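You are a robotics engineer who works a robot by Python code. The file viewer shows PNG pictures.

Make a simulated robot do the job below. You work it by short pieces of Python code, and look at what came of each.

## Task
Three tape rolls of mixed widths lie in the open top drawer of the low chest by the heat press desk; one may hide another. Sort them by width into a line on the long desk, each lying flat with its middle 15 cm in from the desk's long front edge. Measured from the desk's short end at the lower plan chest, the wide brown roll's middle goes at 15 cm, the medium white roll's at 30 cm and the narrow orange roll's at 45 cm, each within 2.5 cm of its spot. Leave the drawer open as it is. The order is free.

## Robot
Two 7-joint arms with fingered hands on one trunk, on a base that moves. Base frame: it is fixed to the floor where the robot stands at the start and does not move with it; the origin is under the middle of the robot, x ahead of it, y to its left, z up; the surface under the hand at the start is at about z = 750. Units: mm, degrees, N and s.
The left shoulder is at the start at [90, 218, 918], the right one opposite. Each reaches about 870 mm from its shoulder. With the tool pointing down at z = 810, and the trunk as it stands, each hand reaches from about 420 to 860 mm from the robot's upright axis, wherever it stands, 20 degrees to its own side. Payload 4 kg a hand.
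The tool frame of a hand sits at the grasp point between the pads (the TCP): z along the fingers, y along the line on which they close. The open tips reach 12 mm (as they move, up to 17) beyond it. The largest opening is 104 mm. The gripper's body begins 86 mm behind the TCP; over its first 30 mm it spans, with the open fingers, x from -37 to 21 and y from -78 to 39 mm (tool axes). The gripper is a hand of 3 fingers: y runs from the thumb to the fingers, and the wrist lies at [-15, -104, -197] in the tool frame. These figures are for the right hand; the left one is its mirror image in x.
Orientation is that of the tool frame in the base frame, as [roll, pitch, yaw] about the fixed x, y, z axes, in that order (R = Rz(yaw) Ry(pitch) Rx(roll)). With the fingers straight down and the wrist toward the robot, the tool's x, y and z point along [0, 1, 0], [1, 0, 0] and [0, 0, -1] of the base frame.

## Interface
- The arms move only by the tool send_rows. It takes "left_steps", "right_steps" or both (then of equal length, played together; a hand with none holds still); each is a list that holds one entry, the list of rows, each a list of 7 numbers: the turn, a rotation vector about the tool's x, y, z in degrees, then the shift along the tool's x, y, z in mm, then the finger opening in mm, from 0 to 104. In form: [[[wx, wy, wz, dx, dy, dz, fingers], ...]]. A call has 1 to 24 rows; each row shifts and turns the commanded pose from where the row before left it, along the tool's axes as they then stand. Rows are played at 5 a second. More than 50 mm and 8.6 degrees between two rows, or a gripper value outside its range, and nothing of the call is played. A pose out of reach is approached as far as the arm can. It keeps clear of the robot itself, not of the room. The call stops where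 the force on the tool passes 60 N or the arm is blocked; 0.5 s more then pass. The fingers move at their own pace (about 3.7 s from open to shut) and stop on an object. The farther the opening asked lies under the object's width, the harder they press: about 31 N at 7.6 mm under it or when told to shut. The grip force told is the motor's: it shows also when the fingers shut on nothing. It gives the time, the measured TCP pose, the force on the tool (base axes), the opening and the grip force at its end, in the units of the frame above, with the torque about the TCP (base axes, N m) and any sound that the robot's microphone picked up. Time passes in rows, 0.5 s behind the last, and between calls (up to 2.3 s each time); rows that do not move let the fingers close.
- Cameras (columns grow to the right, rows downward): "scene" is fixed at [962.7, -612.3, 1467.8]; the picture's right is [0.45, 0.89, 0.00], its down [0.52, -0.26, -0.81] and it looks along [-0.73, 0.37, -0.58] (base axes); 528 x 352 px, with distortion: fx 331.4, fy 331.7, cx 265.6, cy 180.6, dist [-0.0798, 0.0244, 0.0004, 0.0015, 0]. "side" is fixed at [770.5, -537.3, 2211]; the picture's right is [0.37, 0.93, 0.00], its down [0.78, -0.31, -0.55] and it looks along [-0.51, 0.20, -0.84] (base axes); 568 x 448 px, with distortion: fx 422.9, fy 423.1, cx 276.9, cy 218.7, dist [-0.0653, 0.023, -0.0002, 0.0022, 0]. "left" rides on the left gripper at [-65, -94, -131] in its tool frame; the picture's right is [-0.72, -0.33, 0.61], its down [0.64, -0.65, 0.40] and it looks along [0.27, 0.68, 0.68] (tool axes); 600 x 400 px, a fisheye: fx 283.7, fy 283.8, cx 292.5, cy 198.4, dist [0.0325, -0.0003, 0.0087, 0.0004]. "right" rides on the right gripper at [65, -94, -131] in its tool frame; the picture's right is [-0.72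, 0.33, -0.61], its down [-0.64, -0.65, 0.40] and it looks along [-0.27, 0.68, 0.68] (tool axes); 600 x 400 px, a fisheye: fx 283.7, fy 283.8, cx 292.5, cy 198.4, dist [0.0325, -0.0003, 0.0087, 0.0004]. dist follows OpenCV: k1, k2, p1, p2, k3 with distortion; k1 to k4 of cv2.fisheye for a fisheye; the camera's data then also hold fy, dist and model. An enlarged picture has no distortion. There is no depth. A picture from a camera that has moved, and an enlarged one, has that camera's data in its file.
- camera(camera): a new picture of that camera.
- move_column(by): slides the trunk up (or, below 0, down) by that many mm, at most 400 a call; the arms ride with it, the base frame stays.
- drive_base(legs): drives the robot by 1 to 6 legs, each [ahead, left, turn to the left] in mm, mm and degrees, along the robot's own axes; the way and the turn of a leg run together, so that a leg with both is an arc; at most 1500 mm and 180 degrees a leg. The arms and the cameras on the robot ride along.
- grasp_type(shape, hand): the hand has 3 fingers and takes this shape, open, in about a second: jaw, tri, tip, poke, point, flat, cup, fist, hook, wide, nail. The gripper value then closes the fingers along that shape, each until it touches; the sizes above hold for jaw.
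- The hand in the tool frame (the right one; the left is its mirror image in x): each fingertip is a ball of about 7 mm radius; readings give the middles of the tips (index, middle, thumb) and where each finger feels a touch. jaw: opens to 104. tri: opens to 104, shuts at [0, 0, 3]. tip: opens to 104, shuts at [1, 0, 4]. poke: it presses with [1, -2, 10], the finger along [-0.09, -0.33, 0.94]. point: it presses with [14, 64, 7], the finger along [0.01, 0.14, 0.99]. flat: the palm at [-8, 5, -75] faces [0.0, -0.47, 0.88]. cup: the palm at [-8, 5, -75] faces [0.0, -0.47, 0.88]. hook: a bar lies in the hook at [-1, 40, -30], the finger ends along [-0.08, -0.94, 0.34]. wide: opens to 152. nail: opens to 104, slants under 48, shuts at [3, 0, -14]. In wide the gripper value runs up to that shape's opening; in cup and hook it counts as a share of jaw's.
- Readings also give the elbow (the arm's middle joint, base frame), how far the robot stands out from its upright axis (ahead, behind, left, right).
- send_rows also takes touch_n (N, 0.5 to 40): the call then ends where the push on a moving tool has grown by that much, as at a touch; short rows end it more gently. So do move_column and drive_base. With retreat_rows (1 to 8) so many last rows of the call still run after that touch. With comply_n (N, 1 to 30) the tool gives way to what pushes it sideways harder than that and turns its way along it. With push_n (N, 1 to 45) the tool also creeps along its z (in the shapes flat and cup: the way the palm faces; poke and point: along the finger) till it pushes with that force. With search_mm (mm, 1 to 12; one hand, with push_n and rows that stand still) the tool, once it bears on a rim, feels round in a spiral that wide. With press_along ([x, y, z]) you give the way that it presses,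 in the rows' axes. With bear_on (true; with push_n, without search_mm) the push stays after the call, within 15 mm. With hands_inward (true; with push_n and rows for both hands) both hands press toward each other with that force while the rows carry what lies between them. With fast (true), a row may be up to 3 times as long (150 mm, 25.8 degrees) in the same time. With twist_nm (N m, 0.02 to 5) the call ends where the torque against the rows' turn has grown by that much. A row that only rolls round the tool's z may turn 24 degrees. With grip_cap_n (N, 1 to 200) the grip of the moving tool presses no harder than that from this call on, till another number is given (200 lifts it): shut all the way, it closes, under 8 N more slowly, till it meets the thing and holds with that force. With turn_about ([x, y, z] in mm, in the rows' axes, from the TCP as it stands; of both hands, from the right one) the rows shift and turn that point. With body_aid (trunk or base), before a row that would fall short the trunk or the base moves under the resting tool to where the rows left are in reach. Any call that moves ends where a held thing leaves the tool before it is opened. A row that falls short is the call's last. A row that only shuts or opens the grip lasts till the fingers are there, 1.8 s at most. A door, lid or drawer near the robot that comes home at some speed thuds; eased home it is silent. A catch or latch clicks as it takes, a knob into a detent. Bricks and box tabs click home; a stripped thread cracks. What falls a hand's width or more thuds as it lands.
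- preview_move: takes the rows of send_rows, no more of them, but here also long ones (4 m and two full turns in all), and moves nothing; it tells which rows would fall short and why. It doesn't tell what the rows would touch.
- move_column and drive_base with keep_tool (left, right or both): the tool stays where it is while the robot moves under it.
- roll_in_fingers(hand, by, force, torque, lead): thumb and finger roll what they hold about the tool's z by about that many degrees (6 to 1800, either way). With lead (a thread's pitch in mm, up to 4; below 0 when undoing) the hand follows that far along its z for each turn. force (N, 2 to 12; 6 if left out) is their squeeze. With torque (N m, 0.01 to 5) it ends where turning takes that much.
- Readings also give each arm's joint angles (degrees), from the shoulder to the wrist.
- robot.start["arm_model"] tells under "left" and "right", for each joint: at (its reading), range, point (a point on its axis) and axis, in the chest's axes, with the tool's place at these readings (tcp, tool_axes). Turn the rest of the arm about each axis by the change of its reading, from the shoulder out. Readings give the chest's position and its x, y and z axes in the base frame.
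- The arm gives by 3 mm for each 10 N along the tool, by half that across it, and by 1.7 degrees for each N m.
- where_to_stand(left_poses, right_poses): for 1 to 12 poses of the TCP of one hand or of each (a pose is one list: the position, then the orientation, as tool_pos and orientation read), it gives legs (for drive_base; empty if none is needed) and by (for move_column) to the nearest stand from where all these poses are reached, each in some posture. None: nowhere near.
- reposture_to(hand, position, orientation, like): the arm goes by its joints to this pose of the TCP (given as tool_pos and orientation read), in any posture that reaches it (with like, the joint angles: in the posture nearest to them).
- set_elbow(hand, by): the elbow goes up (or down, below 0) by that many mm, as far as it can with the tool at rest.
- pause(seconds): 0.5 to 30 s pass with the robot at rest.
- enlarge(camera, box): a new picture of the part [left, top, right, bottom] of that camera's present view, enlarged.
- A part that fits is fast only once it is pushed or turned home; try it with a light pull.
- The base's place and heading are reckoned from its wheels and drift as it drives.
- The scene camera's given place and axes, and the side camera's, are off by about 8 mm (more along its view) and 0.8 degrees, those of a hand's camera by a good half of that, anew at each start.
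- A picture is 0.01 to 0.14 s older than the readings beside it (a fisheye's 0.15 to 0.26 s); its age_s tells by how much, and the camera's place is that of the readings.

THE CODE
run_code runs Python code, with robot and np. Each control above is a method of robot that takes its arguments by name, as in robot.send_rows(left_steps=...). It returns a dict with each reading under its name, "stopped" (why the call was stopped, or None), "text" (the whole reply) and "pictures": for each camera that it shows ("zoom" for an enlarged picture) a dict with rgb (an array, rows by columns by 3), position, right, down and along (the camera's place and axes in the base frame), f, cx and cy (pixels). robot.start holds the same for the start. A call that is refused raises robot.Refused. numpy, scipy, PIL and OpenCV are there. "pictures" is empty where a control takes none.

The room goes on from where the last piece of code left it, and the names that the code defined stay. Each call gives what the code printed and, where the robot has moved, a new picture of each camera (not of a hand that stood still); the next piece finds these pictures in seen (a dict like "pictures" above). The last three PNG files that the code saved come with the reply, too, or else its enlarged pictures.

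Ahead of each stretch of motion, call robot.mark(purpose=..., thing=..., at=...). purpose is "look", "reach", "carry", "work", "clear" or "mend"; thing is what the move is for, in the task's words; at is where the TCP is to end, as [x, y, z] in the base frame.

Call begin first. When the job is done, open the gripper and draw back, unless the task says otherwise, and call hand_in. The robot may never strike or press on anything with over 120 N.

Request:
begin()

```text
The code runs in /workdir/runs/start0.
time: 0.0
left_tool_pos: [592.8, -14.7, 1018.4]
left_orientation: [-179.9, -0.2, 90.0]
left_force: [-0.6, 0.4, -0.1]
left_wrist_torque: [0.02, -0.01, -0.03]
left_gripper_width: 103.6
left_finger_force: 0.1
left_shape: jaw
left_fingertips: [[-6.5, 58.3, 3.4], [11.1, 59.2, 3.8], [-0.2, -58.5, 2.2]]
left_joint angles: [99.7, 25.8, -33.2, 75.9, 52.9, -115.3, 52.8]
left_elbow: [399.7, 225.3, 1005.6]
right_tool_pos: [370.6, -486.9, 969.2]
right_orientation: [-179.9, -0.1, 90.1]
right_force: [-0.4, -0.1, -0.2]
right_wrist_torque: [-0.01, 0.01, 0.01]
right_gripper_width: 103.5
right_finger_force: 0.0
right_shape: jaw
right_fingertips: [[6.2, 57.7, 3.6], [-10.4, 59.9, 3.6], [-0.1, -59.5, 1.6]]
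right_joint angles: [-7.3, 89.1, 60.1, 105.6, 95.1, -105.3, 14.1]
right_elbow: [74.0, -547.8, 915.2]
trunk travel left (down, up): [-310.0, 630.0]
robot x, y, heading: [-1.3, -0.6, 0.1]
stands out: [669.0, 305.0, 313.0, 607.0]
chest position: [2.5, -1.9, 894.8]
chest axes: [[1.0, 0.0, -0.0021], [0.0, 1.0, 0.0021], [0.0021, -0.0021, 1.0]]
at 0 s; pictures: scene, right, left, side
```

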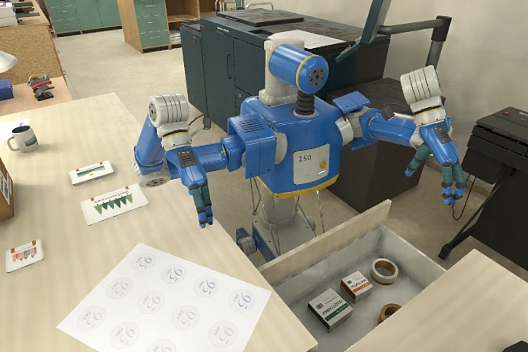

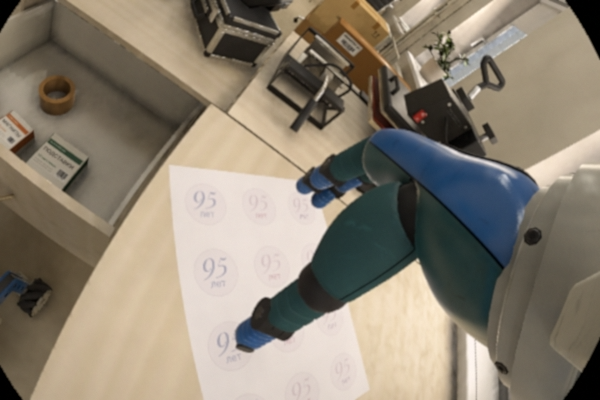

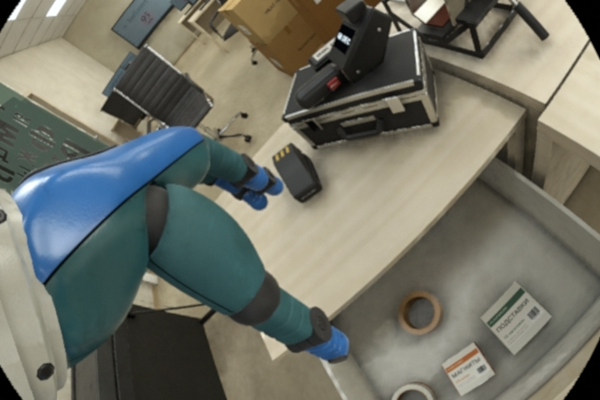

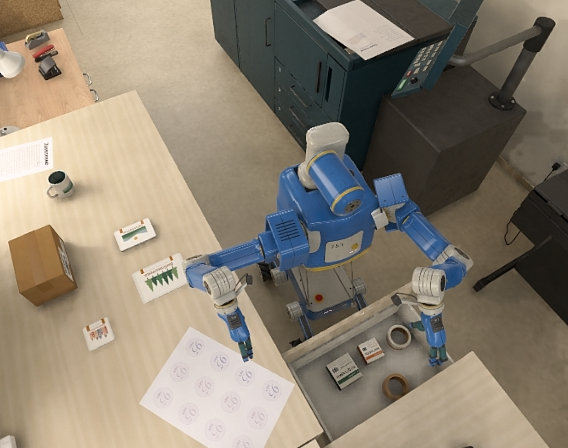

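```python
import numpy as np, cv2
from PIL import Image
print(robot.start.keys())
print(robot.start['arm_model'])
for k,v in robot.start['pictures'].items():
    print(k, {a:(b if a!='rgb' else b.shape) for a,b in v.items()})
r=robot.enlarge(camera='side', box=[290,290,470,448])
z1=r['pictures']['zoom']; print({a:(b if a!='rgb' else b.shape) for a,b in z1.items()})
r=robot.enlarge(camera='scene', box=[290,220,470,352])
z2=r['pictures']['zoom']; print({a:(b if a!='rgb' else b.shape) for a,b in z2.items()})
r=robot.enlarge(camera='left', box=[340,240,560,400])
z3=r['pictures']['zoom']; print({a:(b if a!='rgb' else b.shape) for a,b in z3.items()})
```

```text
dict_keys(['stopped', 'text', 'time', 'left_tool_pos', 'left_orientation', 'left_force', 'left_wrist_torque', 'left_gripper_width', 'left_finger_force', 'left_shape', 'left_fingertips', 'left_joint angles', 'left_elbow', 'right_tool_pos', 'right_orientation', 'right_force', 'right_wrist_torque', 'right_gripper_width', 'right_finger_force', 'right_shape', 'right_fingertips', 'right_joint angles', 'right_elbow', 'trunk travel left (down, up)', 'robot x, y, heading', 'stands out', 'chest position', 'chest axes', 'pictures', 'arm_model'])
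{'left': {'at': [99.72, 25.82, -33.19, 75.89, 52.91, -115.33, 52.76], 'range': [[-66.0, 170.0], [-23.0, 147.0], [-147.0, 147.0], [2.0, 144.0], [-164.0, 164.0], [-115.0, 115.0], [-172.0, 172.0]], 'point': [[68.1, 156.9, 0.7], [88.5, 219.8, 23.7], [182.0, 228.9, 43.4], [398.3, 227.1, 108.8], [445.3, 162.0, 179.1], [483.9, 5.9, 325.7], [517.1, 5.8, 281.8]], 'axis': [[0.0006, -0.956, -0.2935], [-0.1709, -0.2893, 0.9419], [-0.974, -0.0945, -0.2058], [0.2178, -0.6389, -0.7378], [-0.1775, 0.7174, -0.6736], [-0.6342, -0.6068, -0.4791], [-0.6042, 0.0023, 0.7969]], 'slides': [False, False, False, False, False, False, False], 'tcp': [588.9, -9.8, 128.8], 'tool_axes': [[-0.0003, 1.0, -0.0031], [1.0, 0.0003, 0.003], [0.003, -0.0031, -1.0]]}, 'right': {'at': [-7.33, 89.09, 60.13, 105.61, 95.14, -105.28, 14.09], 'range': [[-66.0, 170.0], [-23.0, 147.0], [-147.0, 147.0], [2.0, 144.0], [-164.0, 164.0], [-115.0, 115.0], [-172.0, 172.0]], 'point': [[68.1, -153.1, 1.3], [65.5, -223.0, 1.6], [61.7, -319.0, 0.5], [70.7, -543.8, 22.0], [134.4, -548.6, 107.5], [262.0, -497.0, 276.1], [295.2, -497.1, 232.3]], 'axis': [[-0.0006, -0.9547, 0.2975], [-0.9921, 0.038, 0.1197], [-0.0396, -0.9992, -0.0114], [-0.8009, 0.0249, 0.5983], [0.5861, 0.2373, 0.7747], [0.1939, -0.9694, 0.1502], [0.6044, -0.0026, -0.7967]], 'slides': [False, False, False, False, False, False, False], 'tcp': [367.0, -482.5, 79.1], 'tool_axes': [[0.0, 1.0, -0.0032], [1.0, 0.0, 0.0032], [0.0032, -0.0032, -1.0]]}}
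scene {'position': array([ 962.7, -612.3, 1467.8]), 'right': array([0.4495, 0.8933, 0.    ]), 'down': array([ 0.5195, -0.2614, -0.8135]), 'along': array([-0.7267,  0.3657, -0.5815]), 'f': 331.4, 'cx': 265.6, 'cy': 180.6, 'fy': 331.7, 'dist': array([-0.0798,  0.0244,  0.0004,  0.0015,  0.    ]), 'model': 'radial', 'age_s': 0.082, 'rgb': (352, 528, 3)}
right {'position': array([ 276.6, -423.1, 1100.2]), 'right': array([ 0.3264, -0.7202,  0.6123]), 'down': array([-0.6542, -0.6397, -0.4035]), 'along': array([ 0.6822, -0.2689, -0.6799]), 'f': 283.7, 'cx': 292.5, 'cy': 198.4, 'fy': 283.8, 'dist': array([ 0.0325, -0.0003,  0.0087,  0.0004]), 'model': 'fisheye', 'age_s': 0.21, 'rgb': (400, 600, 3)}
left {'position': array([ 499.8,  -79.3, 1151.5]), 'right': array([-0.3273, -0.7178, -0.6146]), 'down': array([-0.6533,  0.6418, -0.4017]), 'along': array([ 0.6827,  0.27  , -0.6789]), 'f': 283.7, 'cx': 292.5, 'cy': 198.4, 'fy': 283.8, 'dist': array([ 0.0325, -0.0003,  0.0087,  0.0004]), 'model': 'fisheye', 'age_s': 0.227, 'rgb': (400, 600, 3)}
side {'position': array([ 770.5, -537.3, 2211. ]), 'right': array([0.3683, 0.9297, 0.    ]), 'down': array([ 0.777 , -0.3078, -0.5491]), 'along': array([-0.5105,  0.2022, -0.8358]), 'f': 422.9, 'cx': 276.9, 'cy': 218.7, 'fy': 423.1, 'dist': array([-0.0653,  0.023 , -0.0002,  0.0022,  0.    ]), 'model': 'radial', 'age_s': 0.115, 'rgb': (448, 568, 3)}
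{'position': array([ 770.5, -537.3, 2211. ]), 'right': array([0.3683, 0.9297, 0.    ]), 'down': array([ 0.777 , -0.3078, -0.5491]), 'along': array([-0.5105,  0.2022, -0.8358]), 'f': 1152.3, 'cx': -3.3, 'cy': -194.8, 'age_s': 0.115, 'rgb': (447, 568, 3)}
{'position': array([ 962.7, -612.3, 1467.8]), 'right': array([0.4495, 0.8933, 0.    ]), 'down': array([ 0.5195, -0.2614, -0.8135]), 'along': array([-0.7267,  0.3657, -0.5815]), 'f': 843.6, 'cx': -38.2, 'cy': -100.5, 'age_s': 0.082, 'rgb': (354, 528, 3)}
{'position': array([ 499.8,  -79.3, 1151.5]), 'right': array([-0.3273, -0.7178, -0.6146]), 'down': array([-0.6533,  0.6418, -0.4017]), 'along': array([ 0.6827,  0.27  , -0.6789]), 'f': 409.9, 'cx': -69.8, 'cy': 17.1, 'age_s': 0.227, 'rgb': (600, 600, 3)}
at 0 s; pictures: 002_zoom.png, 003_zoom.png, 004_zoom.png
```

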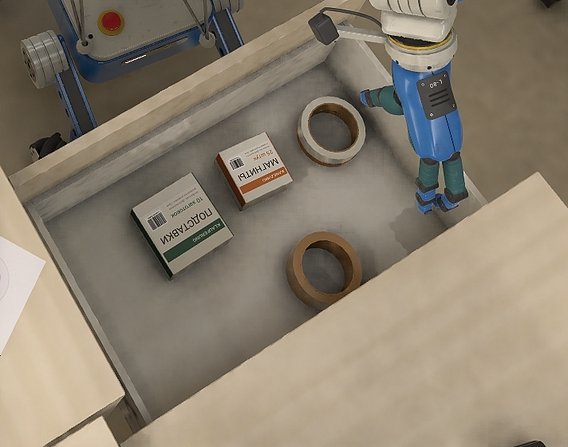

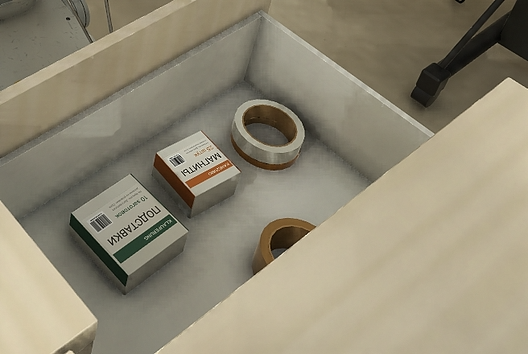

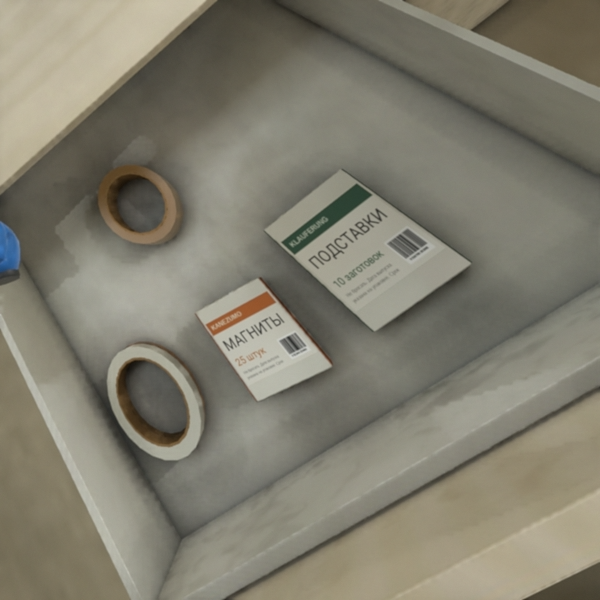

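```python
S=robot.start['pictures']
def ray(c,u,v):
    f=c['f']; fy=c.get('fy',f)
    if 'dist' in c and c.get('dist') is not None:
        K=np.array([[f,0,c['cx']],[0,fy,c['cy']],[0,0,1.]])
        p=np.array([[[u,v]]],float)
        if c['model']=='fisheye':
            q=cv2.fisheye.undistortPoints(p,K,np.array(c['dist'],float))[0,0]
        else:
            q=cv2.undistortPoints(p,K,np.array(c['dist'],float))[0,0]
    else:
        q=np.array([(u-c['cx'])/f,(v-c['cy'])/fy])
    d=q[0]*c['right']+q[1]*c['down']+c['along']
    return np.array(c['position'],float), d/np.linalg.norm(d)
def onz(c,u,v,z):
    o,d=ray(c,u,v); return o+d*(z-o[2])/d[2]
def proj(c,P):
    P=np.atleast_2d(np.array(P,float))-c['position']
    X=np.stack([P@c['right'],P@c['down'],P@c['along']],1)
    f=c['f']; fy=c.get('fy',f)
    K=np.array([[f,0,c['cx']],[0,fy,c['cy']],[0,0,1.]])
    if 'dist' in c and c.get('dist') is not None:
        if c['model']=='fisheye':
            return cv2.fisheye.projectPoints(X[None],np.zeros(3),np.zeros(3),K,np.array(c['dist'],float))[0].reshape(-1,2)
        return cv2.projectPoints(X,np.zeros(3),np.zeros(3),K,np.array(c['dist'],float))[0].reshape(-1,2)
    return np.stack([f*X[:,0]/X[:,2]+c['cx'],fy*X[:,1]/X[:,2]+c['cy']],1)
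def tri(*obs):
    A=np.zeros((3,3));b=np.zeros(3);rs=[]
    for c,u,v in obs:
        o,d=ray(c,u,v);M=np.eye(3)-np.outer(d,d);A+=M;b+=M@o;rs.append((o,M))
    P=np.linalg.solve(A,b)
    return P,[float(np.linalg.norm(M@(P-o))) for o,M in rs]
np.set_printoptions(precision=1,suppress=True)
za=robot.enlarge(camera='side', box=[355,315,450,410])['pictures']['zoom']
zb=robot.enlarge(camera='scene', box=[345,250,433,330])['pictures']['zoom']
zc=robot.enlarge(camera='left', box=[375,285,465,400])['pictures']['zoom']
for z in (za,zb,zc): print({a:(b if a!='rgb' else b.shape) for a,b in z.items()})
```

```text
{'position': array([ 770.5, -537.3, 2211. ]), 'right': array([0.4, 0.9, 0. ]), 'down': array([ 0.8, -0.3, -0.5]), 'along': array([-0.5,  0.2, -0.8]), 'f': 1917.7, 'cx': -293.6, 'cy': -438.7, 'age_s': 0.115, 'rgb': (447, 568, 3)}
{'position': array([ 962.7, -612.3, 1467.8]), 'right': array([0.4, 0.9, 0. ]), 'down': array([ 0.5, -0.3, -0.8]), 'along': array([-0.7,  0.4, -0.6]), 'f': 1394.9, 'cx': -267.5, 'cy': -294.0, 'age_s': 0.082, 'rgb': (354, 528, 3)}
{'position': array([ 499.8,  -79.3, 1151.5]), 'right': array([-0.3, -0.7, -0.6]), 'down': array([-0.7,  0.6, -0.4]), 'along': array([ 0.7,  0.3, -0.7]), 'f': 926.8, 'cx': -227.5, 'cy': -299.1, 'age_s': 0.227, 'rgb': (600, 600, 3)}
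at 0 s; pictures: 005_zoom.png, 006_zoom.png, 007_zoom.png
```

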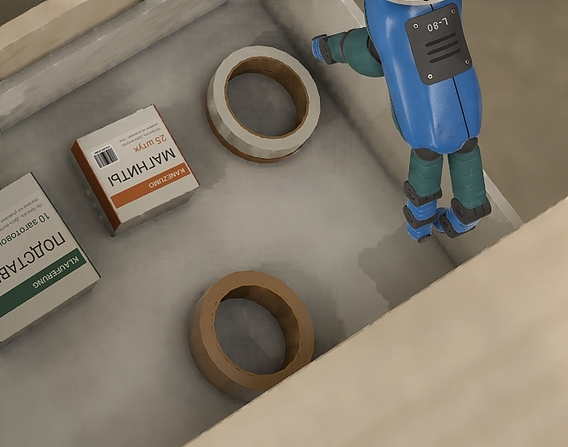

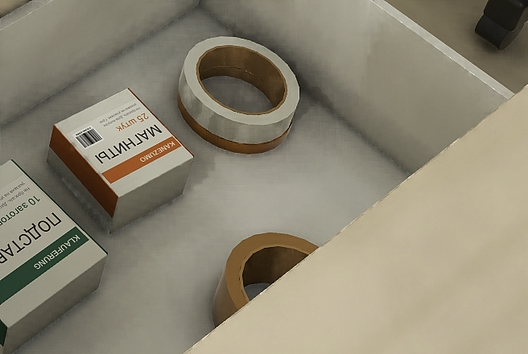

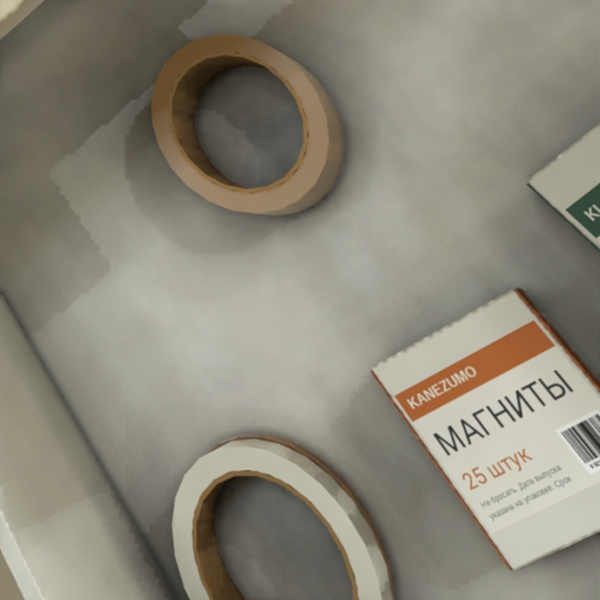

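```python
print('white', tri((za,266.5,98),(zb,242,79.5),(z3,153,402)))
print('brown', tri((za,257,330),(zc,240,124)), tri((za,257,330),(zc,240,124),(S['right'],56,88)))
# magnet box corners (top)
print('mag a',tri((za,154,104),(zb,130,87),(z3,256,401)))
print('mag b',tri((za,199,186),(zb,193,157),(z3,196,311)))
print('mag c',tri((za,120,225),(zb,118,196),(z3,260,277)))
print('mag d',tri((za,77,139),(zb,55,123),(z3,331,367)))
print('green',tri((z1,191,172),(z2,130,174),(z3,376,331)))
print('green',tri((z1,233,236),(z2,187,232),(z3,265,229)))
print('green',tri((z1,173,275),(z2,128,277),(z3,340,169)))
print('green',tri((z1,132,209),(z2,71,212),(z3,471,264)))
print('drawer floor corner',tri((z1,325,62),(z2,246,79),(z3,181,538)))
print('chest top corner',tri((z1,538,172),(z2,513,77)))
print('desk corner',tri((z1,125,395),(z2,97,320)))
zd=robot.enlarge(camera='side', box=[290,380,380,448])['pictures']['zoom']
ze=robot.enlarge(camera='left', box=[480,60,600,200])['pictures']['zoom']
zf=robot.enlarge(camera='right', box=[130,50,290,190])['pictures']['zoom']
```

```text
white (array([449. , 141.3, 497.7]), [6.956029336435595, 1.023616254697944, 5.975844517367606])
brown (array([620.7,  29.6, 492.5]), [4.548072504603484, 4.548072504603461]) (array([619.5,  29.1, 499.8]), [5.82742539946699, 3.8410381164770087, 3.1205675120250262])
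mag a (array([419.7,  40. , 509.9]), [6.989780453584734, 1.764722948525561, 5.773242796561825])
mag b (array([498.7,  39.7, 510.7]), [5.843409980077587, 1.0756000581981282, 5.517821740601065])
mag c (array([501. , -39.5, 510.1]), [6.45242332917654, 2.458877855023898, 4.944492213237936])
mag d (array([420.6, -38.4, 506.5]), [6.425425999583388, 2.662180789460268, 5.450530207515964])
green (array([430.2, -90.5, 501.2]), [5.134103448188443, 2.3721074880172175, 3.877727114114114])
green (array([533.8, -76.2, 500.9]), [4.770698973950146, 1.838485002170886, 4.73452095446839])
green (array([ 548.8, -178.2,  497.6]), [4.992723952858791, 2.5075281842313593, 4.46211018448785])
green (array([ 444.5, -192.9,  499.4]), [5.729342994022145, 3.7851423362940384, 4.418258423462701])
drawer floor corner (array([348.8, 194. , 471.5]), [7.334671291653951, 0.5200125707426674, 6.9346528790380795])
chest top corner (array([643.2, 255.9, 734.3]), [5.109695787323126, 5.109695787322848])
desk corner (array([ 678.6, -343.4,  762.2]), [2.0969883736289296, 2.09698837362875])
at 0 s; pictures: 008_zoom.png, 009_zoom.png, 010_zoom.png
```

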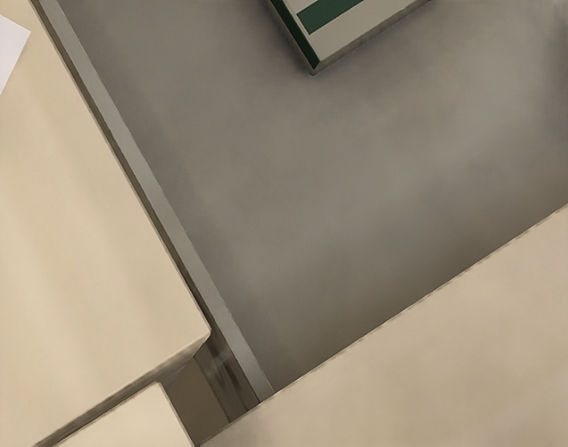

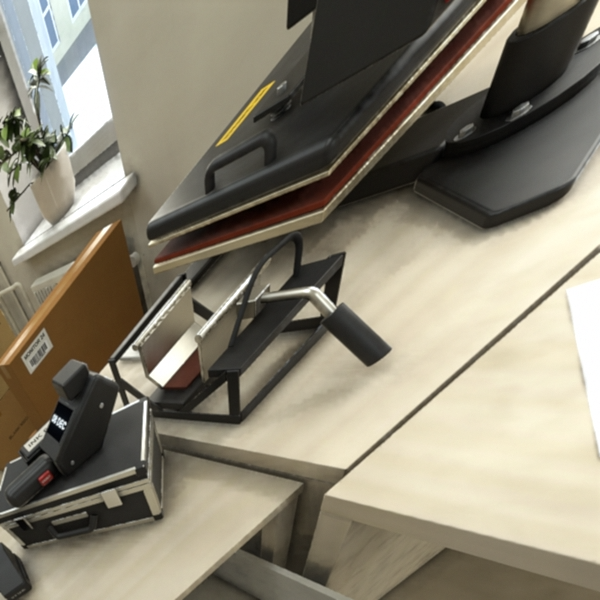

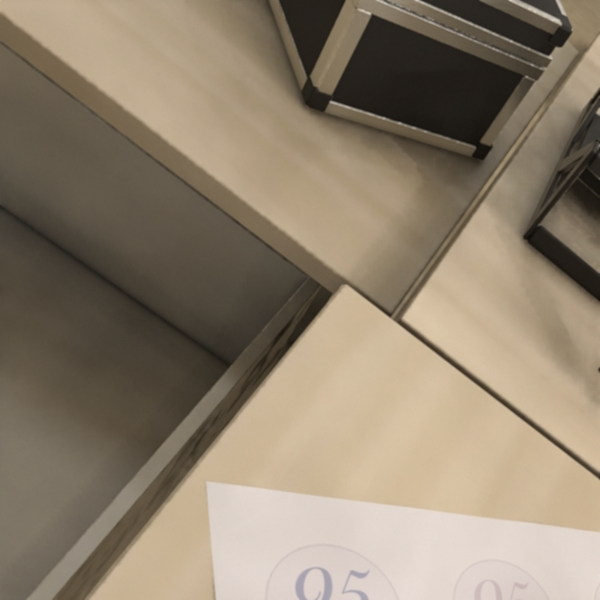

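```python
zg=robot.enlarge(camera='side', box=[0,0,220,200])['pictures']['zoom']
zh=robot.enlarge(camera='scene', box=[0,0,200,160])['pictures']['zoom']
zi=robot.enlarge(camera='scene', box=[0,40,130,130])['pictures']['zoom']
```

```text
at 0 s; pictures: 011_zoom.png, 012_zoom.png, 013_zoom.png
```

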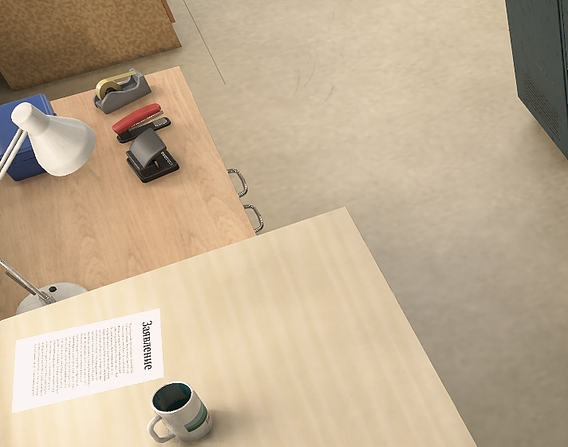

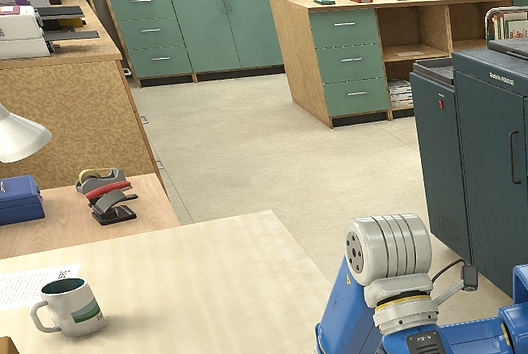

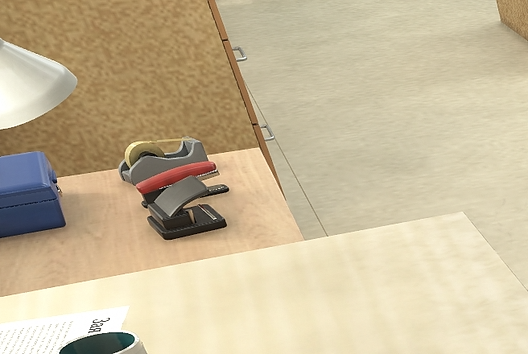

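```python
print('far corner',tri((zg,345,207),(zi,463,212)))
print('near corner',tri((zd,211,331),(z2,97,320),(zf,345,284),(ze,324,496)))
print('near corner hands',tri((zf,345,284),(ze,324,496)))
for z in (740,750,760):
    print(z,'far side',onz(zg,345,207,z),'scene',onz(zi,463,212,z),'| near side',onz(zd,211,331,z),'scene',onz(z2,97,320,z),'right',onz(zf,345,284,z),'left',onz(ze,324,496,z))
    print('   end edge',onz(zg,0,320,z),onz(zi,0,297,z),' front edge',onz(zg,477,446,z),onz(zh,330,283,z))
print('sheet corner',tri((zd,31,27),(S['scene'],271.5,291),(zf,206,482),(ze,567,286)))
for k in S:
    Image.fromarray(S[k]['rgb']).resize((S[k]['rgb'].shape[1]*2,S[k]['rgb'].shape[0]*2),Image.LANCZOS).save(f'/workdir/runs/start0/full_{k}.png')
```

```text
far corner (array([-1117. ,  -576.6,   775.3]), [1.0986338612501987, 1.0986338612502238])
near corner (array([ 674.9, -338.2,  747.3]), [3.8650722915802618, 2.214703007088777, 1.0381701695735617, 1.7580994212903187])
near corner hands (array([ 676.3, -337.3,  746. ]), [0.578846286481979, 0.5788462864819293])
740 far side [-1163.6  -578.7   740. ] scene [-1222.8  -573.6   740. ] | near side [ 674.3 -341.1  740. ] scene [ 670.9 -333.1  740. ] right [ 682.3 -335.7  740. ] left [ 679.4 -341.7  740. ]
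   end edge [-1070.  -1361.1   740. ] [-1159.4 -1211.2   740. ]  front edge [-348.6 -472.8  740. ] [-642.9 -501.5  740. ]
750 far side [-1150.5  -578.4   750. ] scene [-1192.7  -574.2   750. ] | near side [ 675.  -342.5  750. ] scene [ 674.9 -337.   750. ] right [ 671.  -338.1  750. ] left [ 675.  -335.3  750. ]
   end edge [-1057.5 -1355.5   750. ] [-1130.2 -1203.    750. ]  front edge [-341.  -473.3  750. ] [-620.8 -503.   750. ]
760 far side [-1137.3  -578.1   760. ] scene [-1162.7  -574.7   760. ] | near side [ 675.6 -343.8  760. ] scene [ 678.9 -340.8  760. ] right [ 659.7 -340.5  760. ] left [ 670.7 -328.9  760. ]
   end edge [-1045.  -1349.9   760. ] [-1101.1 -1194.8   760. ]  front edge [-333.4 -473.7  760. ] [-598.7 -504.5  760. ]
sheet corner (array([ 547.5, -388.1,  849.9]), [21.692000695625385, 19.823210791123785, 86.52727335933788, 95.43608248734745])
at 0 s; pictures: full_right.png, full_left.png, full_side.png
```

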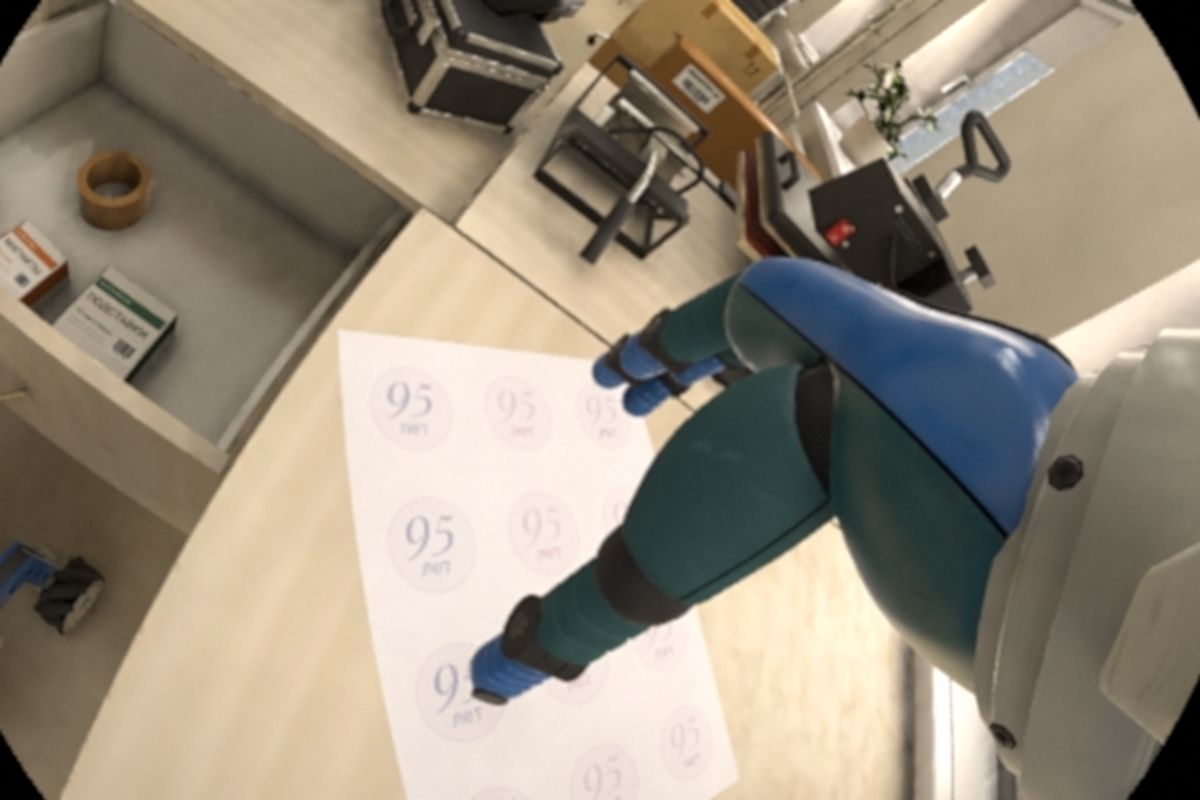

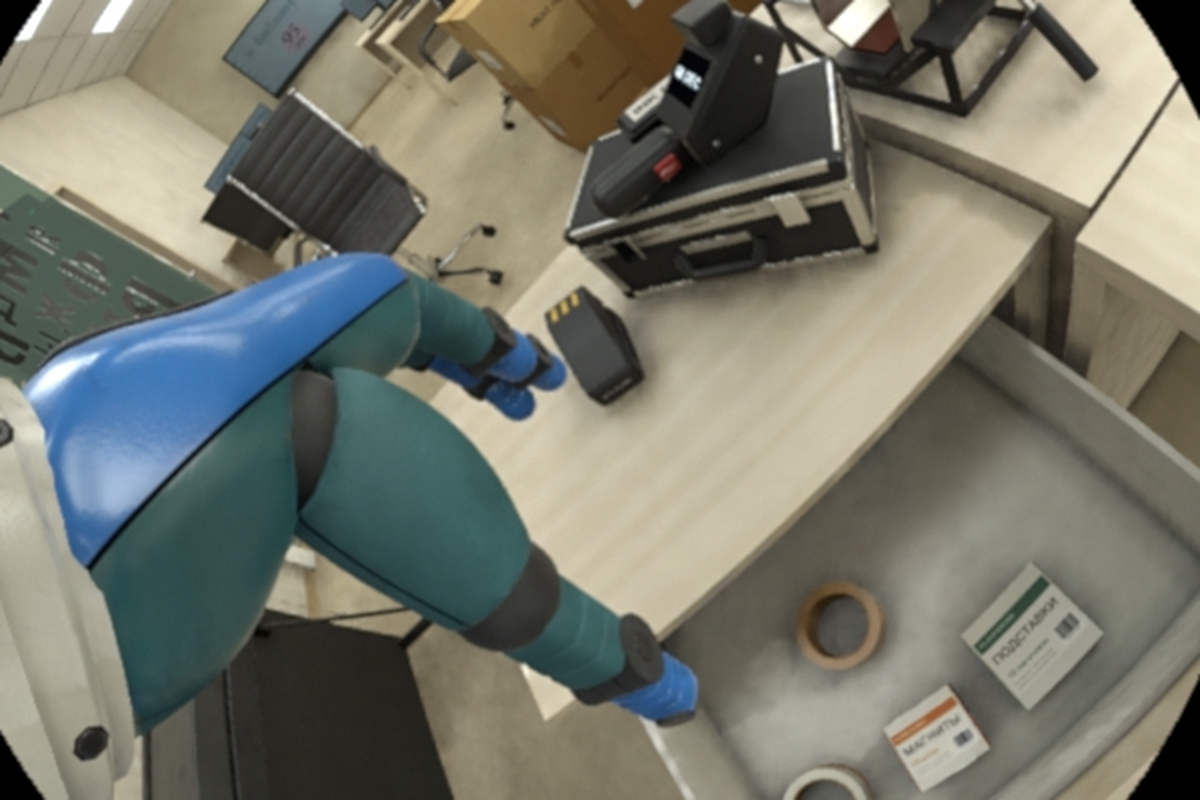

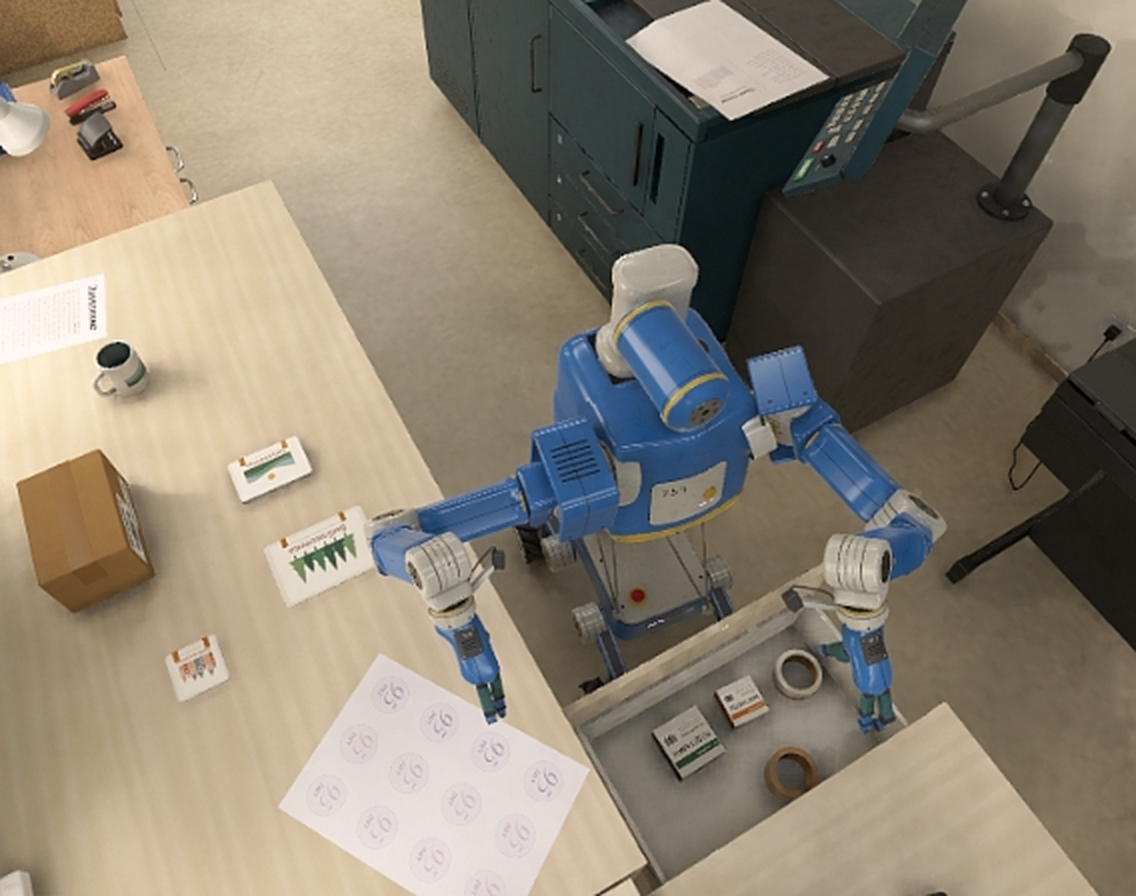

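```python
import os,time
def mosaic(cam,W,H,nx,ny,scale=4,margin=0.06):
    c=S[cam]; f=c['f']*scale
    w=int(W*scale*(1+2*margin)); h=int(H*scale*(1+2*margin))
    cx=c['cx']*scale+W*scale*margin; cy=c['cy']*scale+H*scale*margin
    out=np.zeros((h,w,3),np.uint8)
    for i in range(nx):
        for j in range(ny):
            b=[max(0,int(W*i/nx)-3),max(0,int(H*j/ny)-3),min(W,int(W*(i+1)/nx)+3),min(H,int(H*(j+1)/ny)+3)]
            z=robot.enlarge(camera=cam,box=b)['pictures']['zoom']
            s=f/z['f']
            M=np.array([[s,0,cx-s*z['cx']],[0,s,cy-s*z['cy']]])
            im=cv2.warpAffine(z['rgb'],M,(w,h),flags=cv2.INTER_CUBIC)
            m=cv2.warpAffine(np.ones(z['rgb'].shape[:2],np.uint8)*255,M,(w,h),flags=cv2.INTER_LINEAR)
            m=cv2.erode(m,np.ones((5,5),np.uint8))==255
            out[m]=im[m]
    return dict(rgb=out,position=c['position'],right=c['right'],down=c['down'],along=c['along'],f=f,cx=cx,cy=cy)
t=time.time()
Mside=mosaic('side',568,448,5,5); Mscene=mosaic('scene',528,352,5,5)
print(time.time()-t, Mside['rgb'].shape,Mscene['rgb'].shape, os.getcwd())
Image.fromarray(Mside['rgb']).save('Mside.png'); Image.fromarray(Mscene['rgb']).save('Mscene.png')
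```

```text
26.901057243347168 (2007, 2544, 3) (1576, 2365, 3) /workdir/runs/start0
at 0 s; pictures: none, as the robot has not moved
```

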